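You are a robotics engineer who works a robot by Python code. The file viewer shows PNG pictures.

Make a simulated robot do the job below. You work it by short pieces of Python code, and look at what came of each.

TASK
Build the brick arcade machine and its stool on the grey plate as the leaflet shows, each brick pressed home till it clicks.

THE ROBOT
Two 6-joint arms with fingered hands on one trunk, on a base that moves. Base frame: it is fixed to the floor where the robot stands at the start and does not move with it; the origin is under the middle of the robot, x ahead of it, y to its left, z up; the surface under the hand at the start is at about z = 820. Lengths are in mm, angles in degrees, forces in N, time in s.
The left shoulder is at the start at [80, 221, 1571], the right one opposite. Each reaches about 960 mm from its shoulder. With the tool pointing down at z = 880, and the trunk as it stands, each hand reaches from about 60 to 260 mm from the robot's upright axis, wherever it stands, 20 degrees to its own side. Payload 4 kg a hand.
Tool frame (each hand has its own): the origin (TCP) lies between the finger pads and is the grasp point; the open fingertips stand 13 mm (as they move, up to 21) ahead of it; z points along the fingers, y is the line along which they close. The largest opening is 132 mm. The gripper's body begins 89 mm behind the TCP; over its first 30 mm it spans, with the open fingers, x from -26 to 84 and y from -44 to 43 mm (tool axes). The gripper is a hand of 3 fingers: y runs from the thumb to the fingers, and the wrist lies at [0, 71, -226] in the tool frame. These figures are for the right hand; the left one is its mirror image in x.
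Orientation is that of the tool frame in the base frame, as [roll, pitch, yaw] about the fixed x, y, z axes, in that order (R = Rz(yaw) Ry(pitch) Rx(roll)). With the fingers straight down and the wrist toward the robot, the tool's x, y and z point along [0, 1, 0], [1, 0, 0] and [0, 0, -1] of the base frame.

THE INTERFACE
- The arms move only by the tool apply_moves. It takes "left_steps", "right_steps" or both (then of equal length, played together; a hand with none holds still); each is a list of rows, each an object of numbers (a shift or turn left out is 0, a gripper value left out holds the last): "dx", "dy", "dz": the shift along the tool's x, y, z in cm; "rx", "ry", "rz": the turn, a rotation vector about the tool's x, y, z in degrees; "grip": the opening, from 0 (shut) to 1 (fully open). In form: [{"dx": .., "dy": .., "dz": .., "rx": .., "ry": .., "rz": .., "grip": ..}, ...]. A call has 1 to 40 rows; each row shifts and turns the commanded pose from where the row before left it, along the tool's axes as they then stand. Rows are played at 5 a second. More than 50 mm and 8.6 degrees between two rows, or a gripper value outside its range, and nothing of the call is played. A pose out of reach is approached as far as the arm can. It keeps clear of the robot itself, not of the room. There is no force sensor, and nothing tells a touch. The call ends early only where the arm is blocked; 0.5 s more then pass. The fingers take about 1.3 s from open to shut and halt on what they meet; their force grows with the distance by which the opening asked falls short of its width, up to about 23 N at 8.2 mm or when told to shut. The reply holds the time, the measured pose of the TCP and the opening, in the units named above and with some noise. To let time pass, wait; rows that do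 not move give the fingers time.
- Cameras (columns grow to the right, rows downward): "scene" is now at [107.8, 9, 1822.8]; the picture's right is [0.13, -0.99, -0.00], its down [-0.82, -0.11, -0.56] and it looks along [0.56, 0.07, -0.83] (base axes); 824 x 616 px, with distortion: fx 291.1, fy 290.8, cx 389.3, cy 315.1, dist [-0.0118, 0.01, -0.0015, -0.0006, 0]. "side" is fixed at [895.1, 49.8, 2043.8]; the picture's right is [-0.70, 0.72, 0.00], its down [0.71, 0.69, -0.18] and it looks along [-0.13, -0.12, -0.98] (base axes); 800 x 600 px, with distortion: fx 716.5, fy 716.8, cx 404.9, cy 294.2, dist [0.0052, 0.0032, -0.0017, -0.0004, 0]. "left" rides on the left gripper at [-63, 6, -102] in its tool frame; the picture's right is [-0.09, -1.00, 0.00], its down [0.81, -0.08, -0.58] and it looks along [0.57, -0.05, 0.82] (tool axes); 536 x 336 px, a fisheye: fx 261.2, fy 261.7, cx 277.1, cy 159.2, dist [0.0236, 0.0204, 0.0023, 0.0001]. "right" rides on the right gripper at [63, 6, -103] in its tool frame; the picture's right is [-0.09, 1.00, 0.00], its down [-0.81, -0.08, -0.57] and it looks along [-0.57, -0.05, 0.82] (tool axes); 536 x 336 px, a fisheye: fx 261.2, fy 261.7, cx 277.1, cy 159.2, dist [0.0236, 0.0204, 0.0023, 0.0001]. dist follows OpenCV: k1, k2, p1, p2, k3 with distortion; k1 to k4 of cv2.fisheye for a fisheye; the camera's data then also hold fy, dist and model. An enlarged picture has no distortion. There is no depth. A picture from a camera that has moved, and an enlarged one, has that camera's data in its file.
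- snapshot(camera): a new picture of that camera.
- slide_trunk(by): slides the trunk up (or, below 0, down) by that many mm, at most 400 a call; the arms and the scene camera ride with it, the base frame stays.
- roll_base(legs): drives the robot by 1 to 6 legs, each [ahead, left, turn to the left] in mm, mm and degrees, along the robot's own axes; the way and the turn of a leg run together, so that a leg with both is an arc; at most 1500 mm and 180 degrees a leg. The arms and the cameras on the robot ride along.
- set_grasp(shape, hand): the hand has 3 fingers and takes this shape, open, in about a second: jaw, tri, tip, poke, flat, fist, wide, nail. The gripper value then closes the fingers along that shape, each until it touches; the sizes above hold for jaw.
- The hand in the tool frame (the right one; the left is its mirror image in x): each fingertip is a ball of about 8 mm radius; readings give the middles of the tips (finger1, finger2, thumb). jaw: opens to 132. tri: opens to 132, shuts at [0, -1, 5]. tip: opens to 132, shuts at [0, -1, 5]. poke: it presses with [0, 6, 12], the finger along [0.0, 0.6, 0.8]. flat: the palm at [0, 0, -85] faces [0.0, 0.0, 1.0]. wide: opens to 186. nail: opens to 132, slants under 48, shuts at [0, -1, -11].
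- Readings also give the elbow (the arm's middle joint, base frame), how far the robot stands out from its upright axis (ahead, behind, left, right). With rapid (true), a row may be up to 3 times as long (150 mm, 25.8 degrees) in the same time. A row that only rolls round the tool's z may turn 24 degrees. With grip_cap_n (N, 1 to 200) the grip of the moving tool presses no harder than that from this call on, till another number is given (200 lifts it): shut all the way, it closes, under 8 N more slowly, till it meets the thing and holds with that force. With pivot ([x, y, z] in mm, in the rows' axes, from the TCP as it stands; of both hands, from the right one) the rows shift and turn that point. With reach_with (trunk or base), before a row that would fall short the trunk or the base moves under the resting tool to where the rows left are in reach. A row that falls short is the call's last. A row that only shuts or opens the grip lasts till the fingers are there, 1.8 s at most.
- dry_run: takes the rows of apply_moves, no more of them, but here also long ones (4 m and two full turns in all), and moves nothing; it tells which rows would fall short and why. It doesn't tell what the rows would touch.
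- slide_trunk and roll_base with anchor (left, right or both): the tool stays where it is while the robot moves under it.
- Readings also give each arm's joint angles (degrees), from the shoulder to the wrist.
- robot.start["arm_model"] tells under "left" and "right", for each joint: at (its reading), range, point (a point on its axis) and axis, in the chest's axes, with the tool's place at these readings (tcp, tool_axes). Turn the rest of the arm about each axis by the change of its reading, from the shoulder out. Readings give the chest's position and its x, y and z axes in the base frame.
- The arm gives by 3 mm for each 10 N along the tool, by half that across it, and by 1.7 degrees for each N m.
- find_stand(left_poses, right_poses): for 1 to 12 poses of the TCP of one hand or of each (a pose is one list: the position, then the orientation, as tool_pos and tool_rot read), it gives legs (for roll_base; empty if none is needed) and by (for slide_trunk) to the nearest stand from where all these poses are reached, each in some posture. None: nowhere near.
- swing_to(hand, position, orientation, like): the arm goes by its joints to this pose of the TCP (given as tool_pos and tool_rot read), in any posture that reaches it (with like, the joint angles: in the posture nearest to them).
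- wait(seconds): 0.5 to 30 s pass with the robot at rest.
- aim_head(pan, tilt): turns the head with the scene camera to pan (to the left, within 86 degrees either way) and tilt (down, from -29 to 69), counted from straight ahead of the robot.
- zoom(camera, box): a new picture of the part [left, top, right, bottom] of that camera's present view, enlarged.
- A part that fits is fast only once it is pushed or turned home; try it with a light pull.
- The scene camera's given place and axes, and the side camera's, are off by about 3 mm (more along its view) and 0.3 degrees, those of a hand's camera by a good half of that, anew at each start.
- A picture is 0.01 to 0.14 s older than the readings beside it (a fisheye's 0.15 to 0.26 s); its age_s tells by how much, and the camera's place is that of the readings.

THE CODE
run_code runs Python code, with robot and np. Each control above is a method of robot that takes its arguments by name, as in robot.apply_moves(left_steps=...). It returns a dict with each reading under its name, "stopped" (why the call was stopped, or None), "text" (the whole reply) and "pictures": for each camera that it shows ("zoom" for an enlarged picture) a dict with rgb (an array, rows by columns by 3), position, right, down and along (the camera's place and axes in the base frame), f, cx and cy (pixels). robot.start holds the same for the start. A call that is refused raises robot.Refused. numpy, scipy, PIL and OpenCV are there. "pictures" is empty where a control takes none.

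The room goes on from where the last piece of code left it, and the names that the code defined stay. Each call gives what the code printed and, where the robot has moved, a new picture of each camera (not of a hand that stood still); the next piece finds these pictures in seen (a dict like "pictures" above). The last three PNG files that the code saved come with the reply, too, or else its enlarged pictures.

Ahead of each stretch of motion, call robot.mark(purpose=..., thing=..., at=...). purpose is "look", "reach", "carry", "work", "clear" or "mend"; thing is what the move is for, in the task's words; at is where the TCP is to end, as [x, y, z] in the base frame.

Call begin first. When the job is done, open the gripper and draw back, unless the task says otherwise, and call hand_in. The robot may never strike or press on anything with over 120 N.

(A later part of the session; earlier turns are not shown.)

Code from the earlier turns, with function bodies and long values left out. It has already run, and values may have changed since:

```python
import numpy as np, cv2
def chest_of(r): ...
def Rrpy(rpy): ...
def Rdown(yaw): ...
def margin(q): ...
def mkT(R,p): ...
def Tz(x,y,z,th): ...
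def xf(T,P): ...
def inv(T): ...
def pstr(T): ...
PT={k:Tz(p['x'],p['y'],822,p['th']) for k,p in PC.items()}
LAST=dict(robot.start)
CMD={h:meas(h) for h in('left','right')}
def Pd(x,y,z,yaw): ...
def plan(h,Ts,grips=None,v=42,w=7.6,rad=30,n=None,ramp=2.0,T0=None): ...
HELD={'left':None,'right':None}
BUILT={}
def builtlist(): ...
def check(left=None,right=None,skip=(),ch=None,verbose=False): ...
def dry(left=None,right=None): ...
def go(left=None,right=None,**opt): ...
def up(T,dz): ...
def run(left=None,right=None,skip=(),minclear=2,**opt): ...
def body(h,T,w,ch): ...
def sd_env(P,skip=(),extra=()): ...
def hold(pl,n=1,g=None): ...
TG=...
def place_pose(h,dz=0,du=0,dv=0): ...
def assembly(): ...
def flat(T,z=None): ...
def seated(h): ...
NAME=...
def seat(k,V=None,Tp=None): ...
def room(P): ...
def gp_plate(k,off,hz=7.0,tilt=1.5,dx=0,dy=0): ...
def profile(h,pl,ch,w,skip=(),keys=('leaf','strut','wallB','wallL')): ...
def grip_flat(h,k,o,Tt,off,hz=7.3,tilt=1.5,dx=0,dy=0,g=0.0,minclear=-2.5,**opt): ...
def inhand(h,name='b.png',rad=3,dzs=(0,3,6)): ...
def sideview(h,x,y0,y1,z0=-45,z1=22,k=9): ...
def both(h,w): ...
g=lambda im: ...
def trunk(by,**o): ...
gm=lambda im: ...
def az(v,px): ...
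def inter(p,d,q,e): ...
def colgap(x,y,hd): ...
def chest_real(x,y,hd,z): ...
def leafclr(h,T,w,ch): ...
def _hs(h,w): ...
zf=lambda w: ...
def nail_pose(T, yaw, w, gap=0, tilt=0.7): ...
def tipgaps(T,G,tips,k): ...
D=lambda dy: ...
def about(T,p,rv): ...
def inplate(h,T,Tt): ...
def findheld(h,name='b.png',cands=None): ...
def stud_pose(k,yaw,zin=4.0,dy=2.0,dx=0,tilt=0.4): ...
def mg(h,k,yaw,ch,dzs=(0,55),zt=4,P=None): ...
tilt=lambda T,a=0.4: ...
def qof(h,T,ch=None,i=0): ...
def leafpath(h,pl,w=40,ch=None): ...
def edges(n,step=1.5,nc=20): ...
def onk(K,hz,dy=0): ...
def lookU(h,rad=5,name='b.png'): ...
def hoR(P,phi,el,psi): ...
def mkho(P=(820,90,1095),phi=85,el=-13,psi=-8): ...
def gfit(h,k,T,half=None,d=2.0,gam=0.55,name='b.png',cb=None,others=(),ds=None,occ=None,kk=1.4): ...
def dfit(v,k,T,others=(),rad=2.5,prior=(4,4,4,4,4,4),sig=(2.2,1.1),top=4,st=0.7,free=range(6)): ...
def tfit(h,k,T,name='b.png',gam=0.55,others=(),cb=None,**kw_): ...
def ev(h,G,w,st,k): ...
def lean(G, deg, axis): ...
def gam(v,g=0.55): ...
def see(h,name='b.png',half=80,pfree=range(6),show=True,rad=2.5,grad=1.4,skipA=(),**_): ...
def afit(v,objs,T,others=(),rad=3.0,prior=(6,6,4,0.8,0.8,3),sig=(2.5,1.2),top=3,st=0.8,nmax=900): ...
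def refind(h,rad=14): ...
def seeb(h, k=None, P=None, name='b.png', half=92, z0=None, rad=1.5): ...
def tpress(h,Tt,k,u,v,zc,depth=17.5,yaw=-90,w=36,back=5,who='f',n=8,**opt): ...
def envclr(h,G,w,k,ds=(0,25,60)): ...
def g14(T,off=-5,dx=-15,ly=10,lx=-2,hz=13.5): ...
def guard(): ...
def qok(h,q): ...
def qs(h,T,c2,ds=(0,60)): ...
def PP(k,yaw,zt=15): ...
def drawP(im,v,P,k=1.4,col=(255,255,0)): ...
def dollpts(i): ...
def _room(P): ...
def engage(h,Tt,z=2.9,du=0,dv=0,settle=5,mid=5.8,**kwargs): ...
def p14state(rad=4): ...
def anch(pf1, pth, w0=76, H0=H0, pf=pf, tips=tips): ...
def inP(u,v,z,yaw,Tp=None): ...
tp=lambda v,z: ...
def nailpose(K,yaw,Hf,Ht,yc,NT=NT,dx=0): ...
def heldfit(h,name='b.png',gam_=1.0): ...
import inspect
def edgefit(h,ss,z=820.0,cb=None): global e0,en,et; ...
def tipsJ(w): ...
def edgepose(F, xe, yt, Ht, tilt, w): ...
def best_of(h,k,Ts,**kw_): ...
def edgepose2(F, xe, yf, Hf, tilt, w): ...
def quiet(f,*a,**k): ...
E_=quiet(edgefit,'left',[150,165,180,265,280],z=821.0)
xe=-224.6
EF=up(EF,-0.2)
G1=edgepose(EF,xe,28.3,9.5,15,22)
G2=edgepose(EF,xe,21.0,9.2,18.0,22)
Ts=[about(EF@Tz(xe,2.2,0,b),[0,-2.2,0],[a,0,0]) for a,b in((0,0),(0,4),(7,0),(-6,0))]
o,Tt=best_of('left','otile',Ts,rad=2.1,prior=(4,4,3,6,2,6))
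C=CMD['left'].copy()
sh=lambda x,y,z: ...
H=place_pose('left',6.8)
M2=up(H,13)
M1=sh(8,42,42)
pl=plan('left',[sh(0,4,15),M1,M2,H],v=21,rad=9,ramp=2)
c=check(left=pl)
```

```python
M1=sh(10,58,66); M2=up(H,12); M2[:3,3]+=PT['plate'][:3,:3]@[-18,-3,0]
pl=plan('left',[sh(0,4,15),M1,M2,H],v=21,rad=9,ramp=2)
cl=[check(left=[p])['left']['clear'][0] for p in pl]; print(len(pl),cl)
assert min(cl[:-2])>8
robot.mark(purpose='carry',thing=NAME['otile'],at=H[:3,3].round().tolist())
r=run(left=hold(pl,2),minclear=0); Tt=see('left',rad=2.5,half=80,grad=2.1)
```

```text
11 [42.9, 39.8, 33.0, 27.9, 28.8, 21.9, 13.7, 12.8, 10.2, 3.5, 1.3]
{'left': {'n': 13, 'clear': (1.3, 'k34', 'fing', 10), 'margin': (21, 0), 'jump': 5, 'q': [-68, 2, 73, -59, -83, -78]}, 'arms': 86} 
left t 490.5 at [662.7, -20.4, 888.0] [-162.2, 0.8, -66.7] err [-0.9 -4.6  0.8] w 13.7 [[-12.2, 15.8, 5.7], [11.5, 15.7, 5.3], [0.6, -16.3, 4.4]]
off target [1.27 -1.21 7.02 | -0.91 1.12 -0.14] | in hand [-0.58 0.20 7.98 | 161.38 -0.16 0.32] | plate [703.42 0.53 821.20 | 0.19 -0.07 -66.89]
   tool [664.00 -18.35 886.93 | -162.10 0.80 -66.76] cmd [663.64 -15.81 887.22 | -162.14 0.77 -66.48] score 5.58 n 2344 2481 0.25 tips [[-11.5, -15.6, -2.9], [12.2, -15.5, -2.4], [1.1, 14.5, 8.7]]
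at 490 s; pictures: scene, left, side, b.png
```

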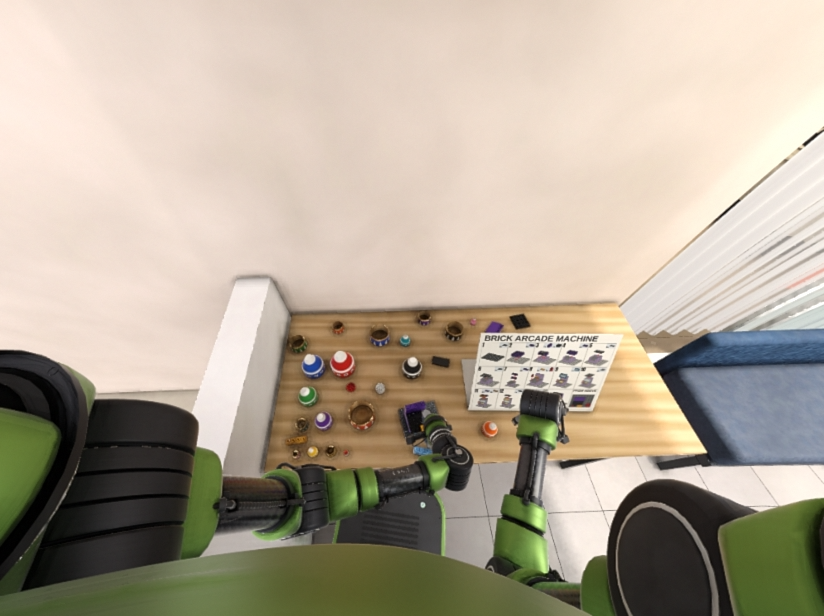

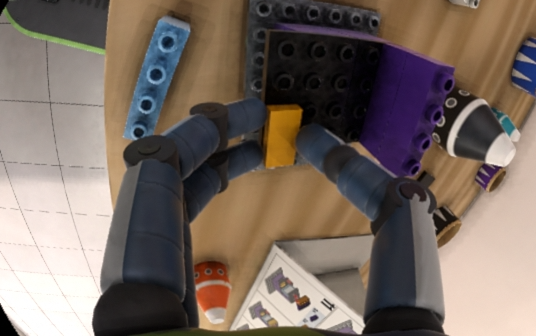

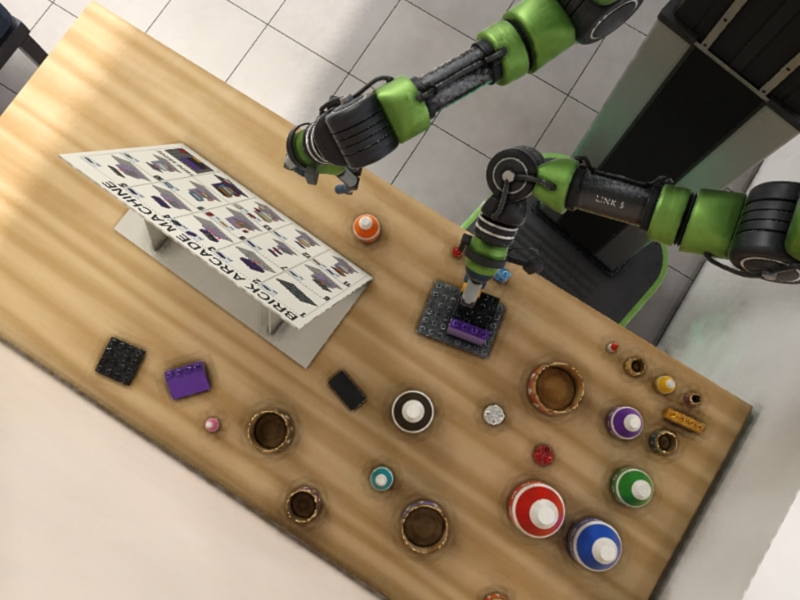

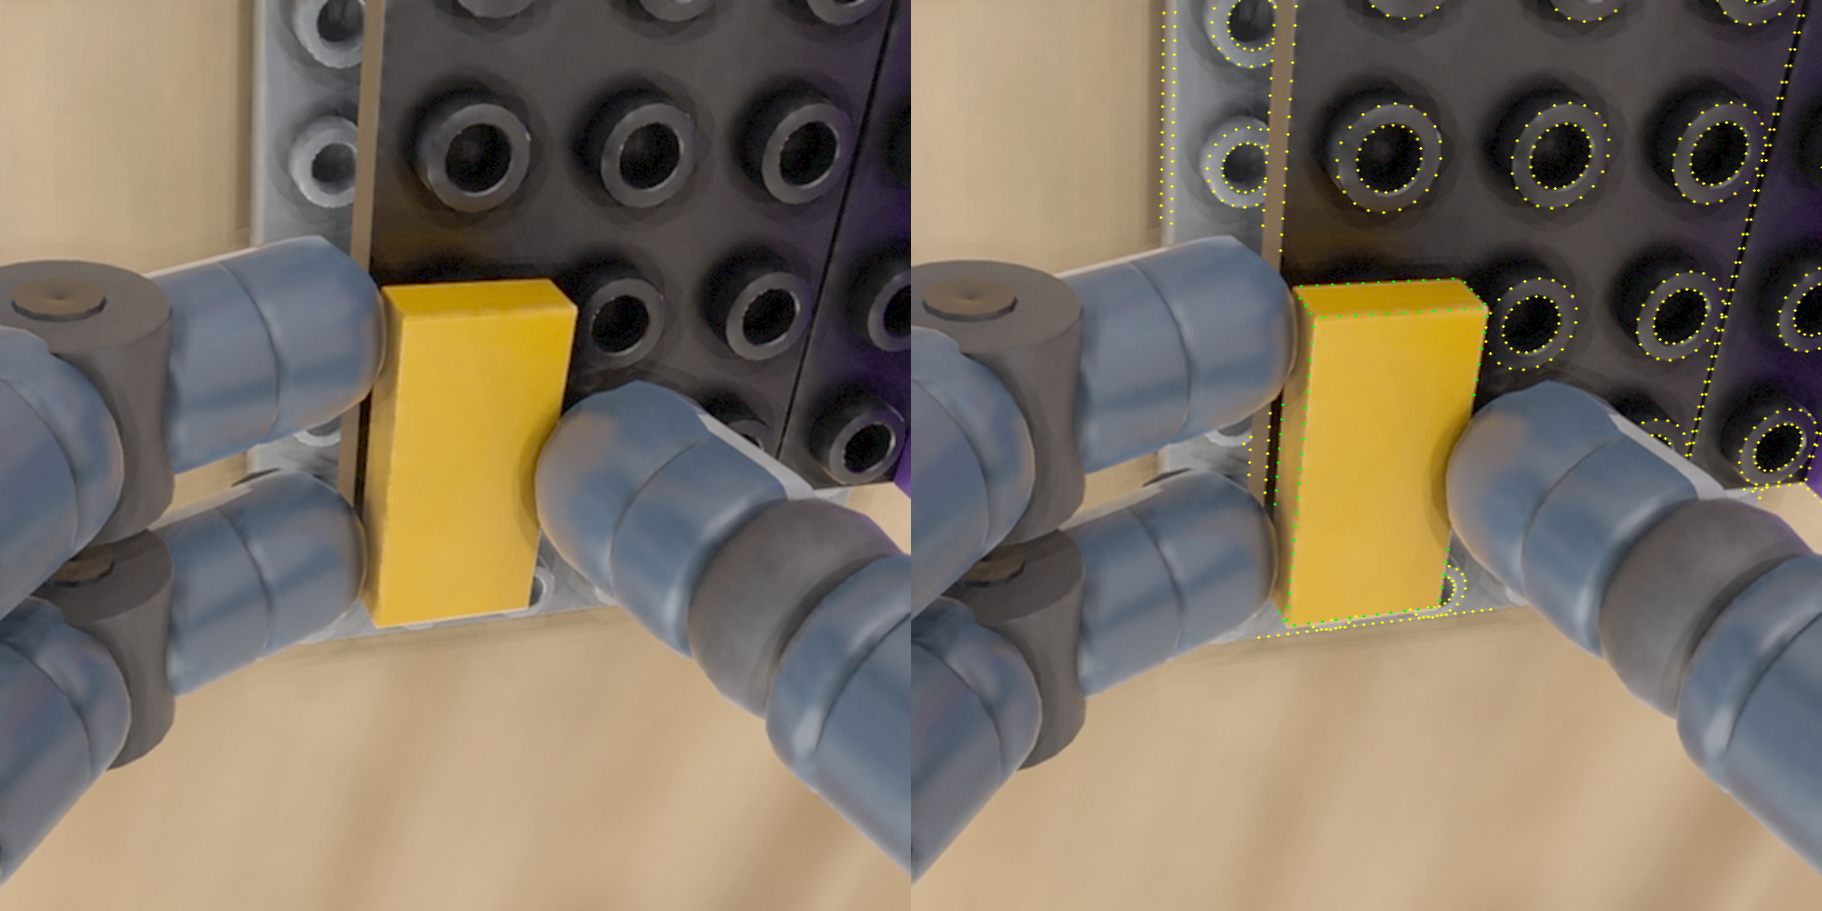

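```python
Tt=engage('left',Tt,z=3.2,settle=3,mid=5.6,rad=1.5,half=80,grad=1.4)
```

```text
left t 492.3 at [663.7, -17.2, 883.3] [-161.2, -0.2, -66.7] err [-0.8 -0.6  0.2] w 14.4 [[-12.3, 14.0, 4.5], [11.5, 15.7, 5.3], [0.6, -16.3, 4.4]]
off target [-0.10 0.01 3.56 | -2.67 0.12 -0.22] | in hand [-0.49 0.01 7.48 | 158.70 -0.25 0.59] | plate [702.54 1.49 822.24 | 0.15 -0.05 -66.82]
   tool [663.56 -15.54 883.98 | -161.22 -0.35 -66.57] cmd [664.46 -16.62 883.09 | -161.19 -0.32 -66.63] score 5.61 n 2454 2514 0.22 tips [[-11.7, -14.2, -2.4], [12.1, -15.3, -3.6], [0.9, 14.1, 8.8]]
at 492 s; pictures: scene, left, side, b.png
```

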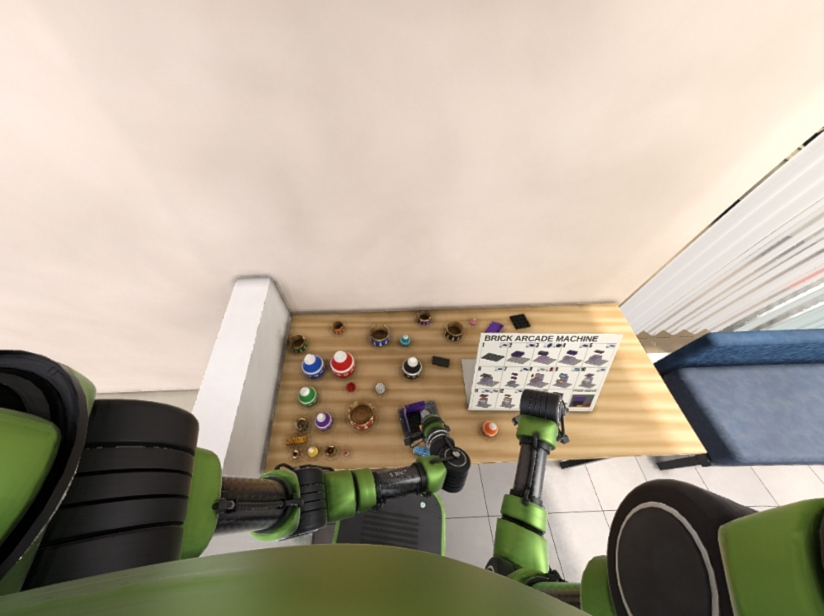

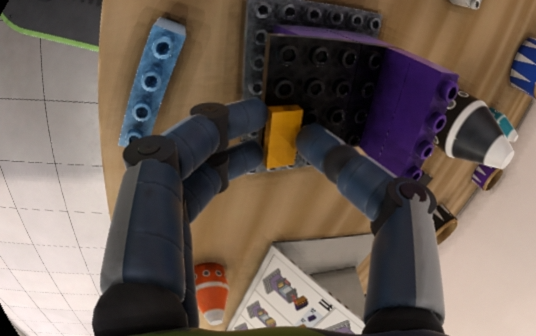

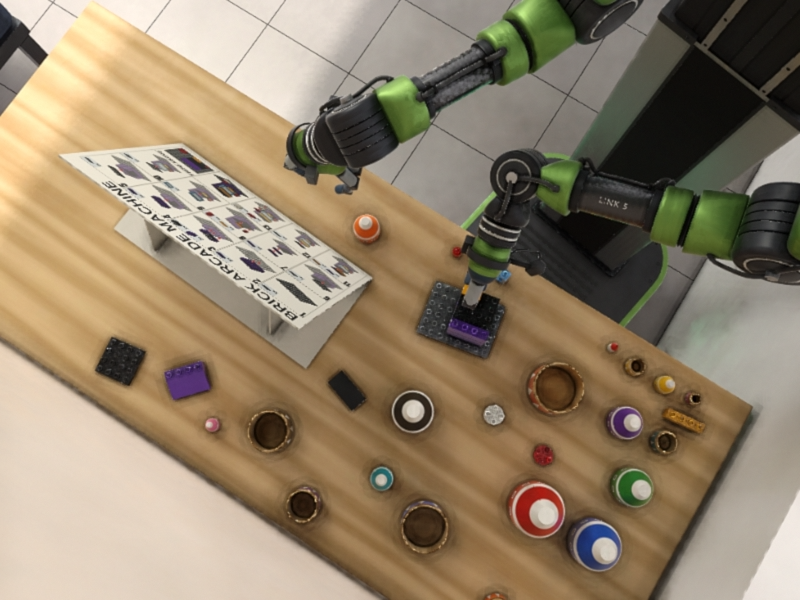

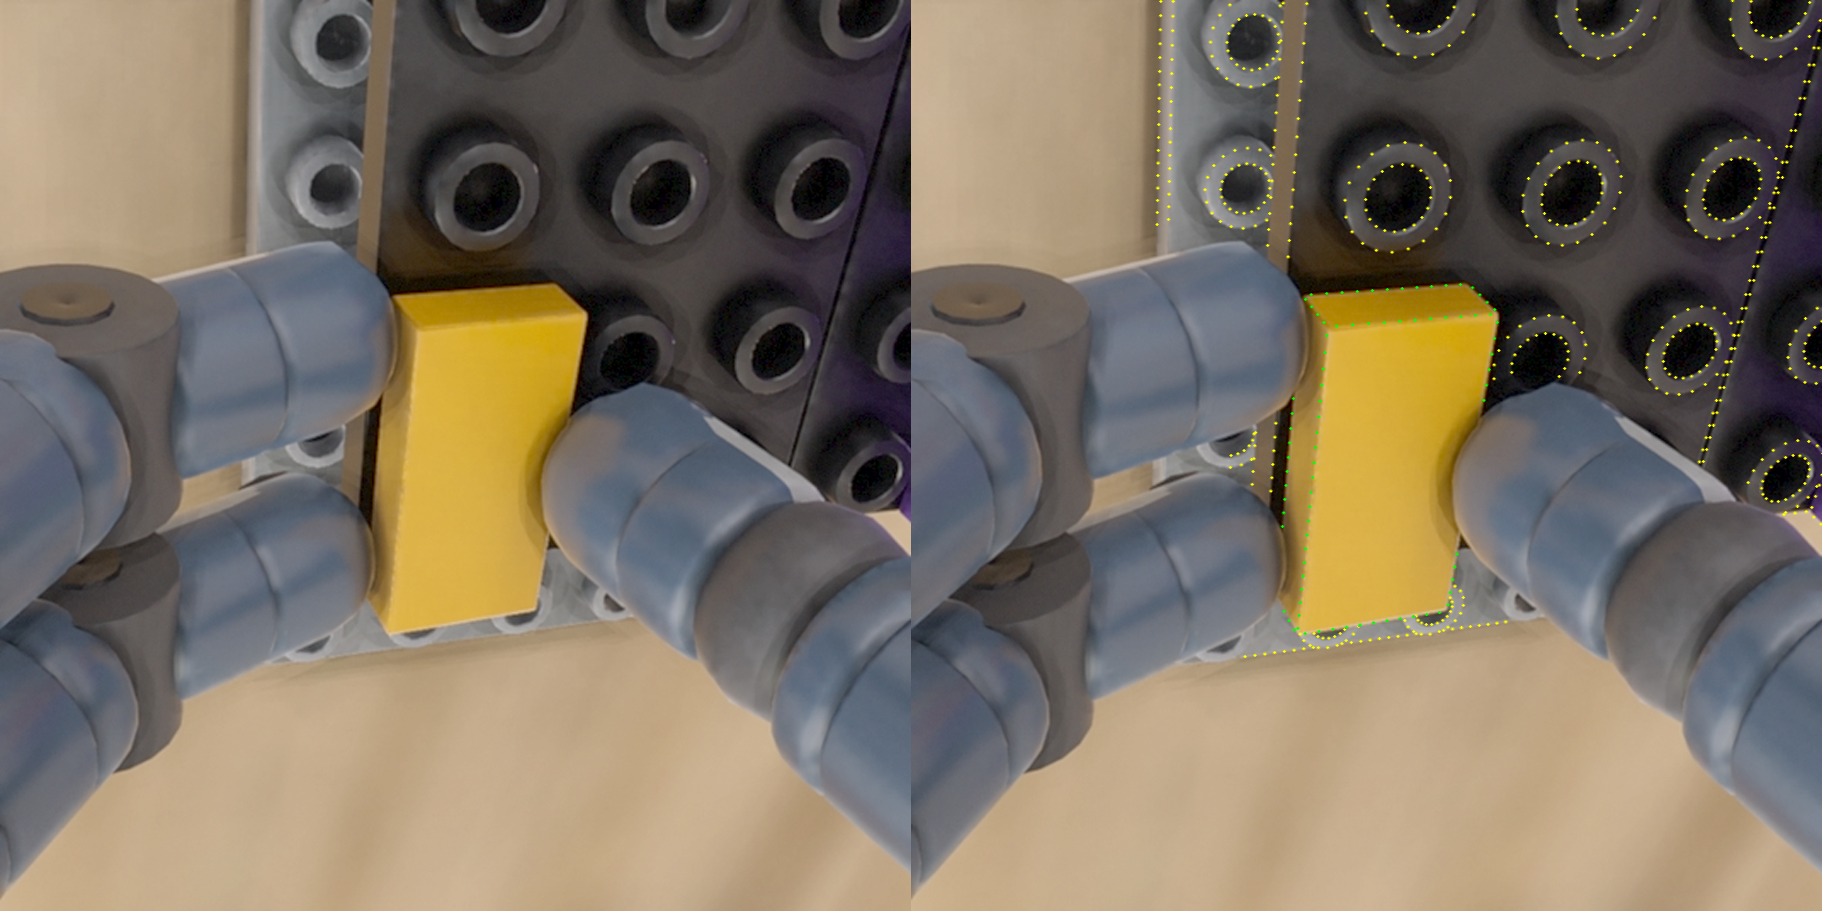

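```python
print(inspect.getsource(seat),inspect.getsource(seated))
C=Tt.copy(); CMD['left']=Tt
def fpose(u,v,z,yaw,w,tilt):
    # two fingertips' middle at plate point (u,v,z); thumb raised by tilt
    R=PT['plate'][:3,:3]@Rdown(yaw)@Rrpy([tilt,0,0]); return mkT(R,xf(PT['plate'],[u,v,z])-R@[0,w/2+8,5.0])
PT['plate']=flat(PT['plate'],PT['plate'][2,3]); zc=51.2+3.5+6.04+7.6
A_=fpose(0,-40.7,zc+3.5,0,7,9); B_=fpose(0,-40.7,zc-10.5,0,7,9)
robot.mark(purpose='work',thing=NAME['otile'],at=B_[:3,3].round().tolist())
r=go(left=[(C,22/132)],grip_cap_n=200); seated('left')
U_=up(C,19); pl=hold(plan('left',[U_,A_],[20/132,7/132],v=7,rad=4,ramp=1.5),4)
print(check(left=[(up(B_,7),7/132)],skip=('otile',)))
r=run(left=pl,skip=('otile',),minclear=-3); Tt=seeb('left','otile',z0=3.4)
```

```text
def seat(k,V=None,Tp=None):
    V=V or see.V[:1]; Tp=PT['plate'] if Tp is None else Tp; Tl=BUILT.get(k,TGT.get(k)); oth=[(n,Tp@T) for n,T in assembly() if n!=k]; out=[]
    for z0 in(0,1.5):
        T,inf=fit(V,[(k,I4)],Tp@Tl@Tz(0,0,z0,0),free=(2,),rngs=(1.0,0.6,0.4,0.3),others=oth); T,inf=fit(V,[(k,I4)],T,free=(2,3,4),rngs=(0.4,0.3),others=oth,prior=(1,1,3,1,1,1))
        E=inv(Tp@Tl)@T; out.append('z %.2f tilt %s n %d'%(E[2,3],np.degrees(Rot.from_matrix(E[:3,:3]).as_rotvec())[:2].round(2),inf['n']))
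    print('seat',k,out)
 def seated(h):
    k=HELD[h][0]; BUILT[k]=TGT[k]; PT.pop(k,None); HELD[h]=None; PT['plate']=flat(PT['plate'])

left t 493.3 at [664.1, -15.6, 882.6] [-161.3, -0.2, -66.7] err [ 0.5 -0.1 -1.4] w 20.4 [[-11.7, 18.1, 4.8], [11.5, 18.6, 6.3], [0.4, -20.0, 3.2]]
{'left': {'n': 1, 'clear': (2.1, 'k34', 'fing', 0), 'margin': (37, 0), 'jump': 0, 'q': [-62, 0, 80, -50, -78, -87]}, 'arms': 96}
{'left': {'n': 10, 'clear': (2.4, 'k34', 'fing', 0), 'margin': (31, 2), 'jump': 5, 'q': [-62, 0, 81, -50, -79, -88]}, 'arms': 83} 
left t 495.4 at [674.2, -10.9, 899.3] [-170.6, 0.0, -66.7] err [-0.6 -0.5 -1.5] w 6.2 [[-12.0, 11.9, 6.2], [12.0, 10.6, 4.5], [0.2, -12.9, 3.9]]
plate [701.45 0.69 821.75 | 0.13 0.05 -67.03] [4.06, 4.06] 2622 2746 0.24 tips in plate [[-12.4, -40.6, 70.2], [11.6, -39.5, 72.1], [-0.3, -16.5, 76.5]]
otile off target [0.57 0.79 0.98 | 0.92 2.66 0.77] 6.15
at 495 s; pictures: scene, left, side, b.png
```

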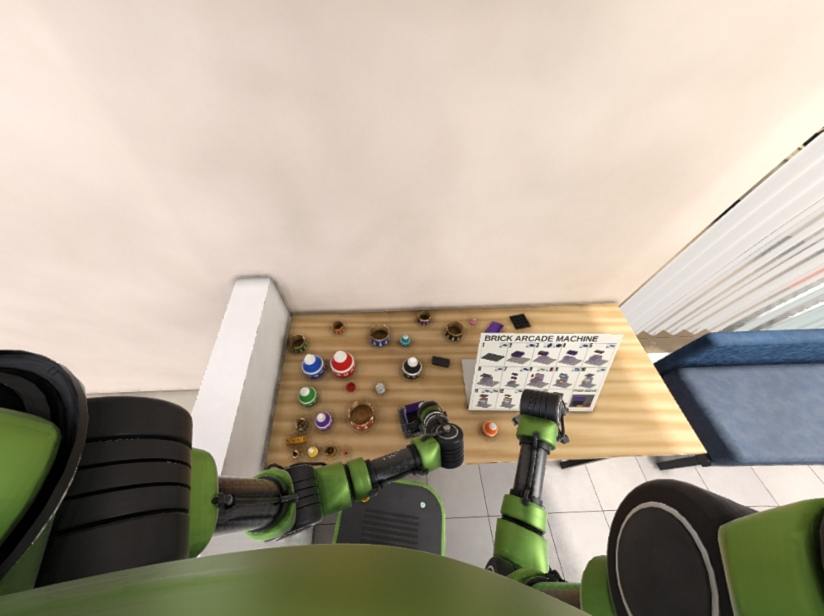

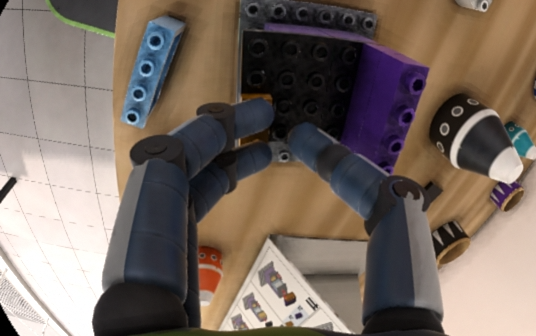

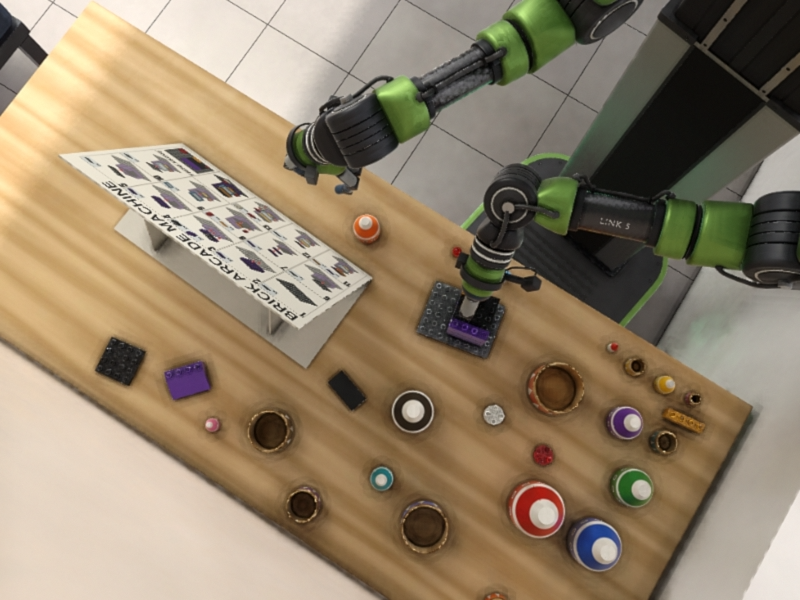

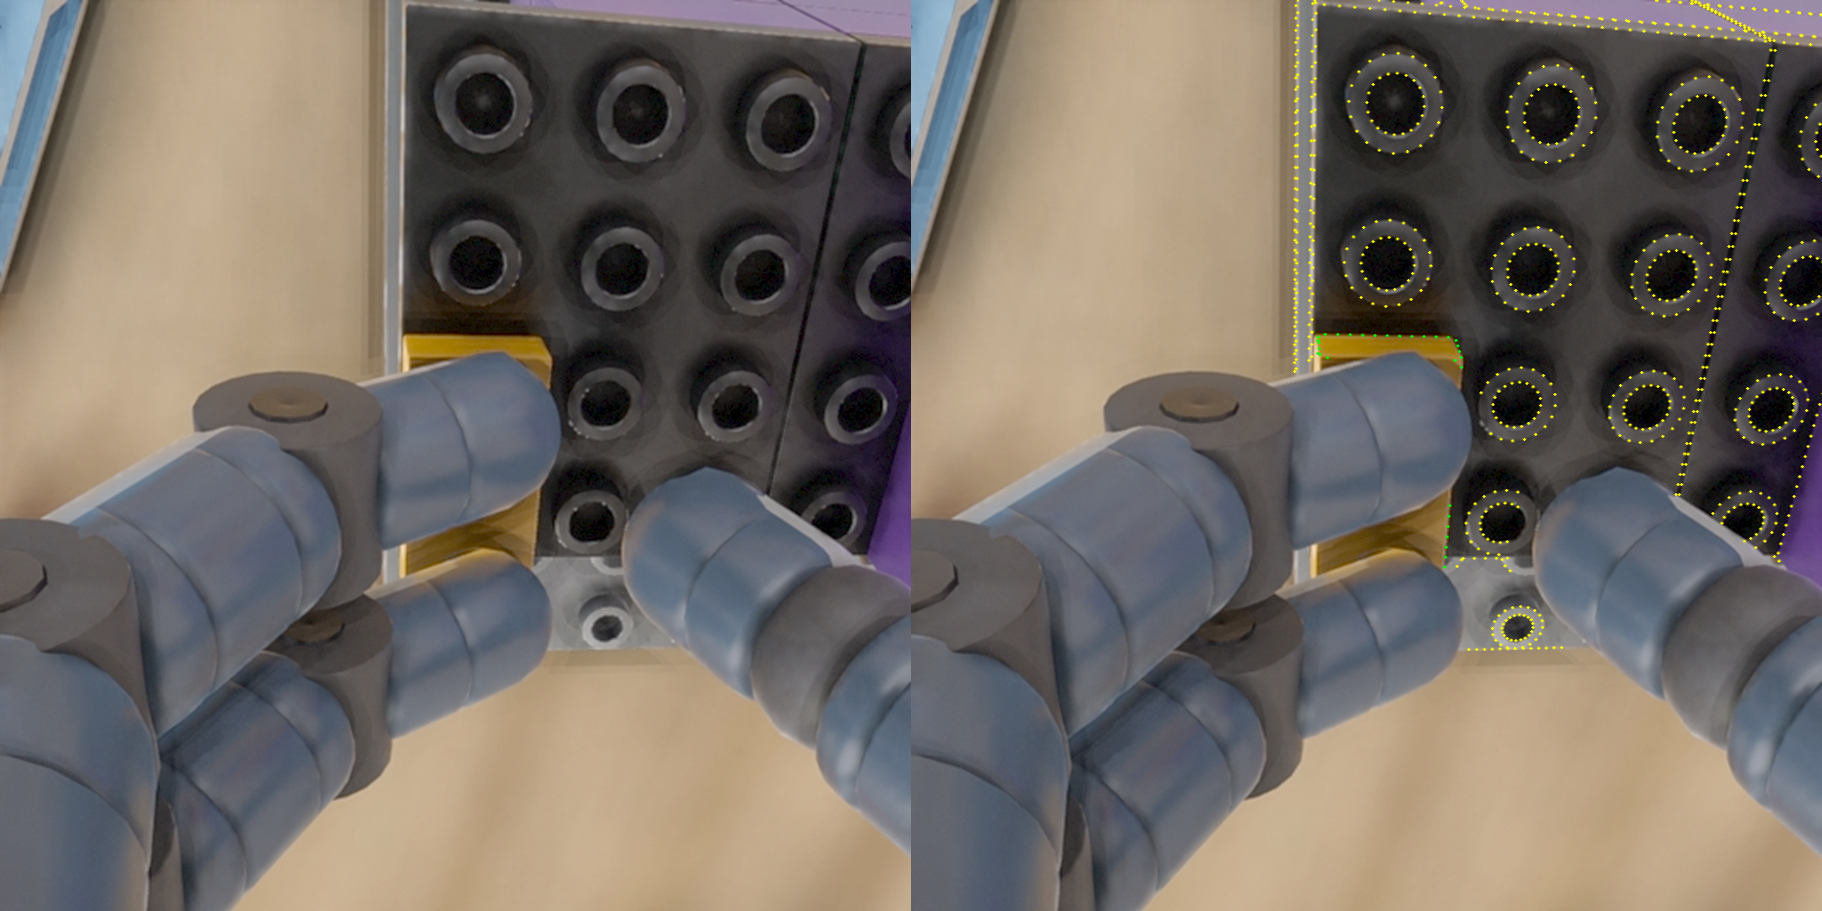

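```python
CMD['left']=Tt; PT['plate']=flat(PT['plate'],PT['plate'][2,3])
A_=fpose(0,-41.2,zc+1,0,7,9); B_=up(A_,-14); C_=fpose(0,-53,zc+12,0,7,9); C_=fpose(0,-57,zc+9,0,24,9)
pl=plan('left',[A_],n=2,ramp=0.5)+hold(plan('left',[B_],n=6,ramp=1.5,T0=A_),2)+hold(plan('left',[up(A_,3),C_],[7/132,24/132],n=6,ramp=1,rad=3,T0=B_),4)
print(check(left=[(C_,24/132)],skip=('otile',)))
r=go(left=pl); Tt=seeb('left','otile'); seat('otile')
```

```text
{'left': {'n': 1, 'clear': (17.7, 'k34', 'fing', 0), 'margin': (35, 0), 'jump': 0, 'q': [-63, -1, 83, -50, -80, -88]}, 'arms': 88}
left t 499.5 at [667.6, -15.4, 906.5] [-171.6, 0.1, -67.4] err [ 1.2 -1.3 -0.7] w 23.4 [[-11.1, 20.4, 4.7], [12.0, 19.5, 5.1], [-0.1, -21.3, 3.5]]
plate [702.83 0.74 822.19 | 0.15 -0.01 -66.88] [4.31, 4.31] 3162 3277 0.26 tips in plate [[-10.5, -57.2, 77.0], [12.6, -56.4, 76.7], [0.8, -16.1, 84.3]]
otile off target [0.04 -0.02 -0.21 | -0.55 -0.28 -0.45] 5.74
seat otile ['z -0.04 tilt [-0.13 -0.2 ] n 86', 'z -0.04 tilt [-0.13 -0.2 ] n 86']
at 500 s; pictures: scene, left, side, b.png
```

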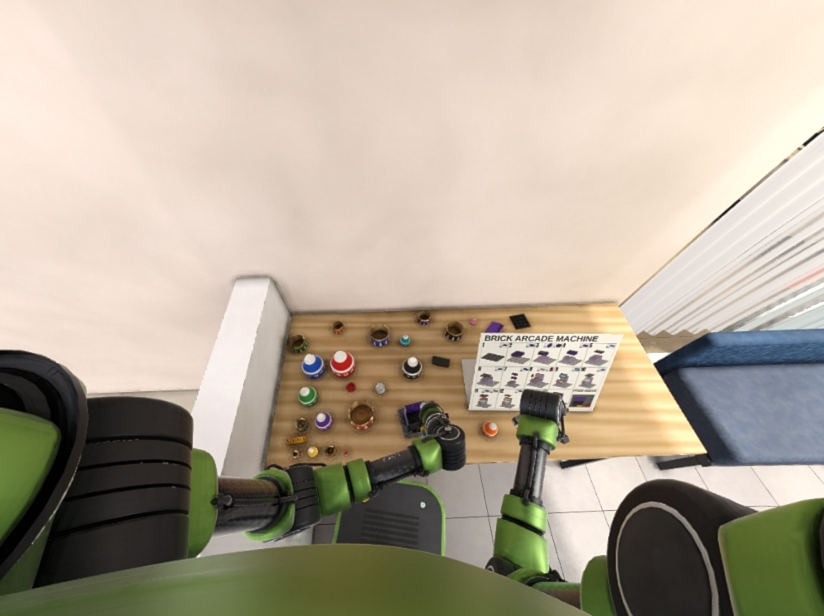

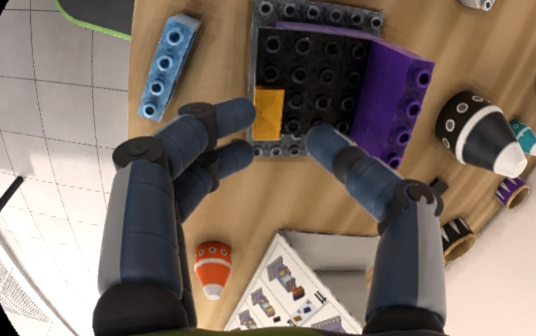

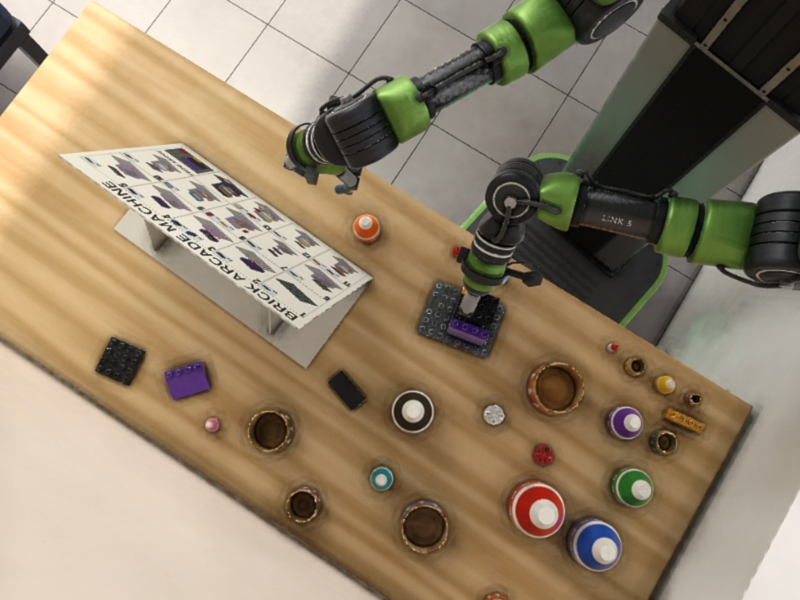

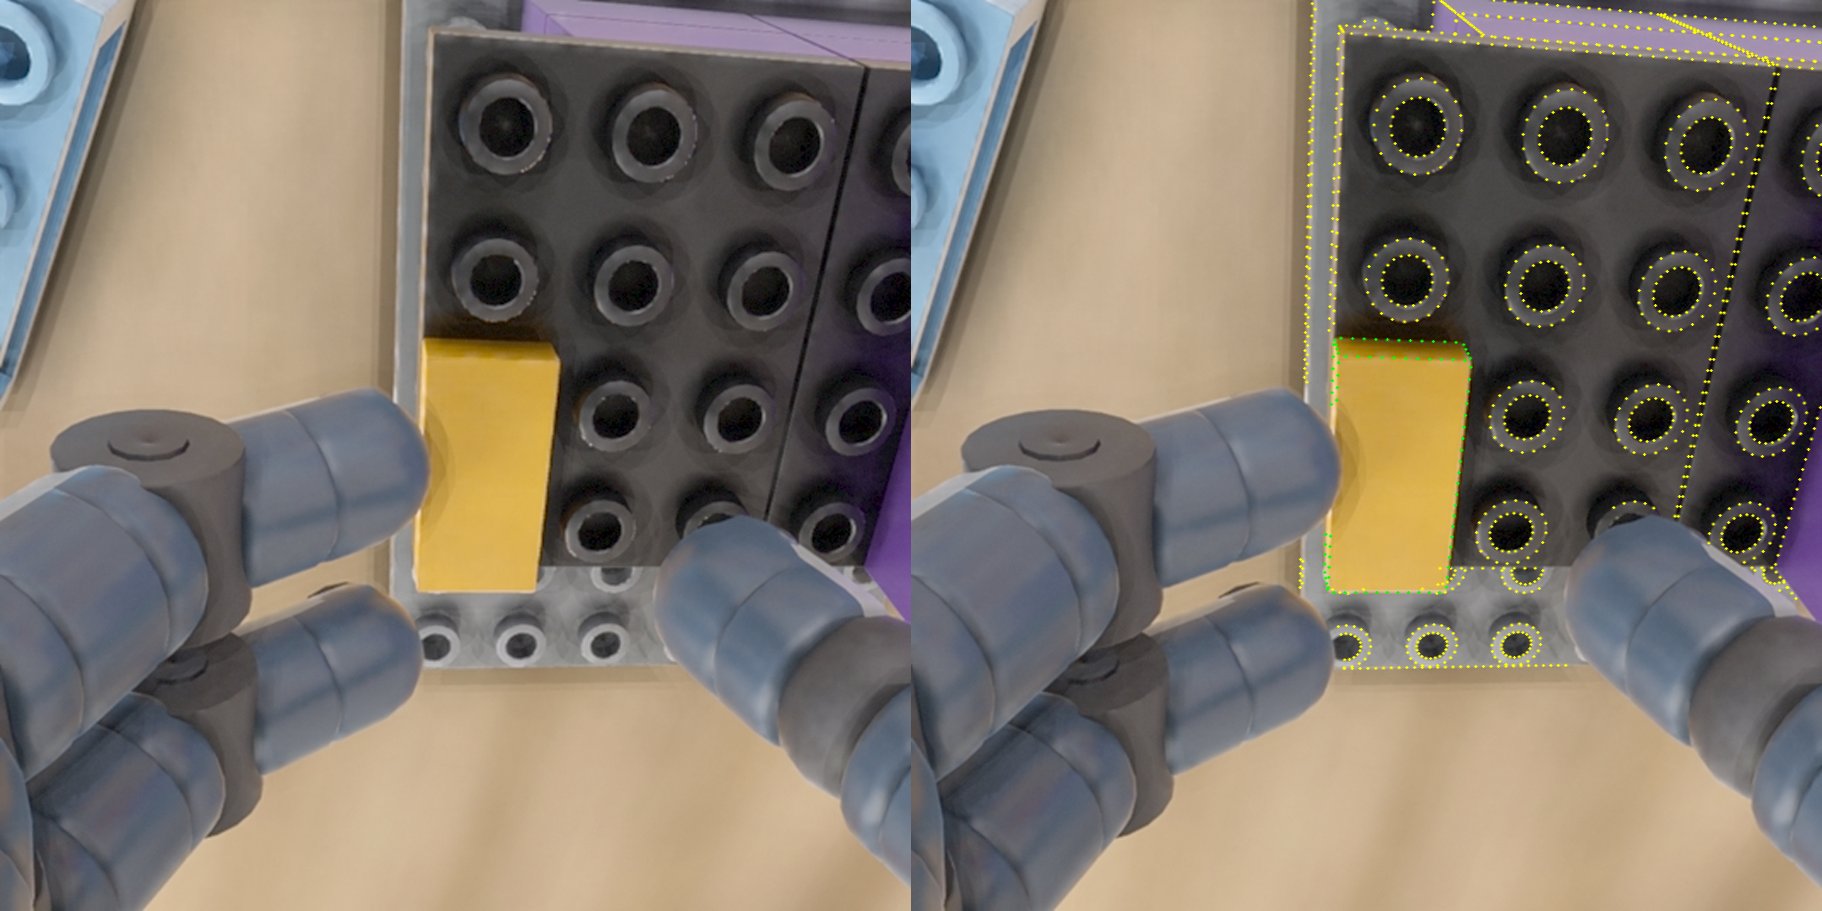

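```python
ch=chest_of(LAST); K=PT['r11']; S_=PT['plate']@Tz(*TG['r11']); print(pstr(S_))
def g11(T,yaw,zin=19.0): return Pd(T[0,3],T[1,3],T[2,3]+zin,yaw)@mkT(np.eye(3),[0,-3.4,0])
def solo(h,T,w,skip=(),ch=None):
    ch=ch or chest_of(LAST); P,r,lab,q=body(h,T,w,ch); worst=(1e9,)
    if q is None: return None
    for k,d in sd_env(P,tuple(skip)+tuple(BUILT),[b for b in builtlist() if b['name'] not in skip]).items():
        j=np.argmin(d-r); worst=min(worst,(round(float(d[j]-r[j]),1),k,lab[j]))
    return worst,round(margin(q)),q.round().astype(int).tolist()
for h,yaws in(('left',(-50,-67,-85)),('right',(-175,-157,-140,-120))):
    for yaw in yaws: print(h,yaw,solo(h,g11(K,yaw),22,('r11',)),'|',solo(h,g11(S_,yaw),18,('r11',)))
print(check(left=[(g11(K,-67),22/132)],skip=('r11',)))
```

```text
[650.20 21.77 873.27 | 0.15 -0.01 -66.88]
left -50 ((8.4, 'otile', 'fing'), 31, [-67, 14, 55, -39, -84, -65]) | ((1.9, 'k34', 'fing'), 28, [-56, -3, 85, -40, -87, -81])
left -67 ((18.3, 'win', 'fing'), 39, [-68, 10, 60, -42, -75, -78]) | ((1.6, 'k34', 'fing'), 39, [-56, -6, 88, -41, -76, -95])
left -85 ((12.0, 'win', 'fing'), 40, [-67, 6, 65, -43, -63, -92]) | ((1.9, 'k34', 'fing'), 52, [-55, -9, 91, -38, -63, -110])
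right -175 ((-4.9, 'win', 'fing'), 20, [-35, -14, 86, -34, -95, -55]) | ((0.7, 'otile', 'fing'), 6, [-46, -3, 85, -30, -109, -50])
right -157 ((0.4, 'win', 'fing'), 29, [-37, -17, 89, -39, -86, -67]) | ((0.2, 'otile', 'fing'), 14, [-48, -5, 88, -36, -101, -64])
right -140 ((-2.4, 'win', 'fing'), 40, [-37, -20, 91, -42, -75, -78]) | ((0.6, 'otile', 'fing'), 24, [-49, -8, 90, -39, -91, -76])
right -120 ((-2.8, 'win', 'fing'), 43, [-36, -23, 93, -43, -61, -93]) | ((1.6, 'k34', 'fing'), 37, [-49, -12, 94, -41, -78, -91])
{'left': {'n': 1, 'clear': (18.3, 'win', 'fing', 0), 'margin': (39, 0), 'jump': 0, 'q': [-68, 10, 60, -42, -75, -78]}, 'arms': 69}
at 500 s; pictures: none, as the robot has not moved
```

```python
G=g11(K,-67); C=CMD['left']; M=up(G,58); M[:3,3]+=[8,18,0]
pl=hold(plan('left',[M,up(G,19)],[24/132,24/132],v=18,rad=20,ramp=2),5)
robot.mark(purpose='reach',thing=NAME['r11'],at=G[:3,3].round().tolist())
r=run(left=pl,minclear=3); o,Tt=tfit('left','r11',PT['r11'],rad=5,gam=0.8,prior=(4,4,3,0.3,0.3,0.1))
```

```text
{'left': {'n': 13, 'clear': (10.7, 'r11', 'fing', 7), 'margin': (33, 2), 'jump': 5, 'q': [-68, 8, 66, -41, -77, -81]}, 'arms': 53} 
left t 502.2 at [627.4, -83.9, 859.6] [179.9, 0.0, -67.2] err [ 0.6 -0.4 -0.4] w 23.5 [[-11.1, 20.4, 4.7], [12.0, 19.5, 5.1], [-0.1, -21.3, 3.5]]
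r11 [np.float64(4.06), np.float64(4.06), np.float64(4.06), np.float64(4.06)] in tool [-0.20 2.93 39.52 | -179.72 -0.15 69.97] world [624.75 -85.20 822.17 | 0.16 0.09 -137.03]
[[12.6, -16.1, 34.9], [19.7, 6.0, 34.4], [-22.8, 8.6, 35.9]]
at 502 s; pictures: scene, left, side, b.png
```

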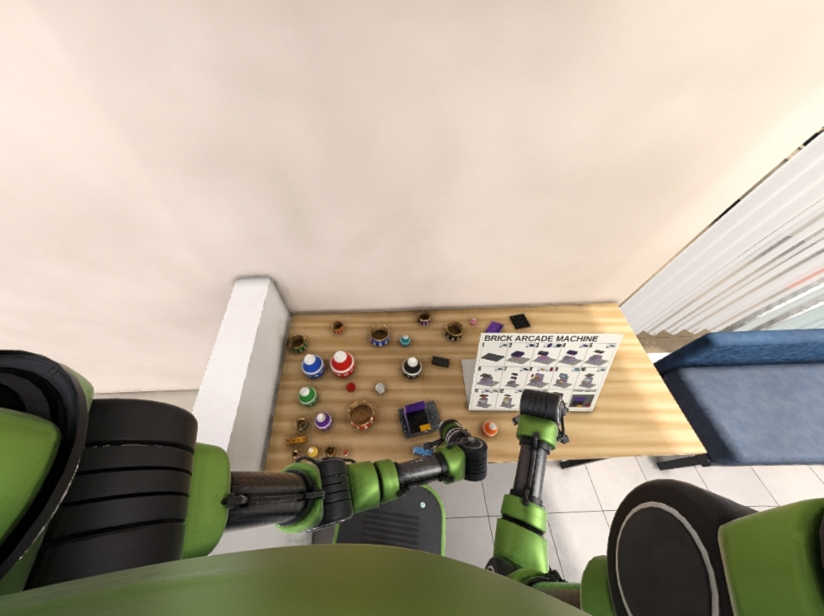

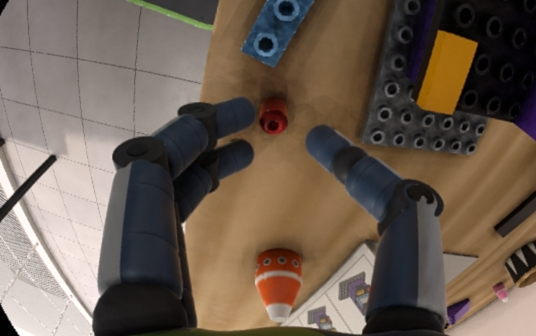

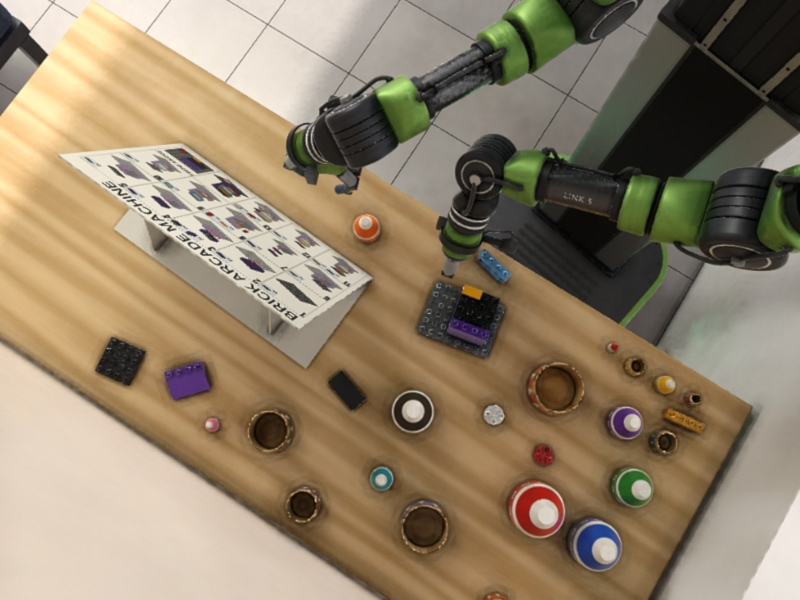

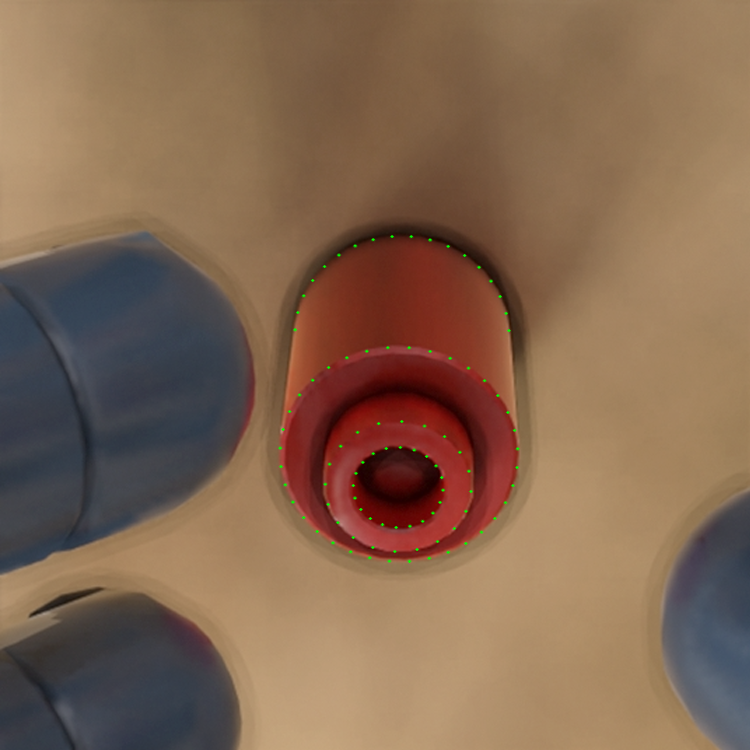

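```python
PT['r11']=K=Tz(*o['T'][:3,3],0); CMD['left']=Tt; G=g11(K,-67,18.3)
pl=hold(plan('left',[G],[17/132],v=8,ramp=1.5),2)+[(G,5/132),(G,None),(G,None)]
r=go(left=pl,grip_cap_n=5); o,Tt=tfit('left','r11',K,rad=2.8,gam=0.8,prior=(4,4,3,2,2,0.1))
```

```text
left t 505.2 at [627.7, -85.1, 838.4] [179.9, 0.0, -67.2] err [-0.2 -1.2 -2.1] w 7.1 [[-11.5, 11.2, 5.4], [11.9, 10.8, 4.7], [0.0, -10.9, 3.6]]
r11 [np.float64(4.72), np.float64(4.72), np.float64(4.72), np.float64(4.72)] in tool [-0.38 2.30 16.95 | -179.64 3.29 -67.06] world [625.71 -84.97 822.69 | 0.33 -3.11 0.00]
[[-11.8, 6.8, 12.2], [-2.3, -14.5, 12.5], [13.1, 4.9, 12.6]]
at 505 s; pictures: scene, left, side, b.png
```

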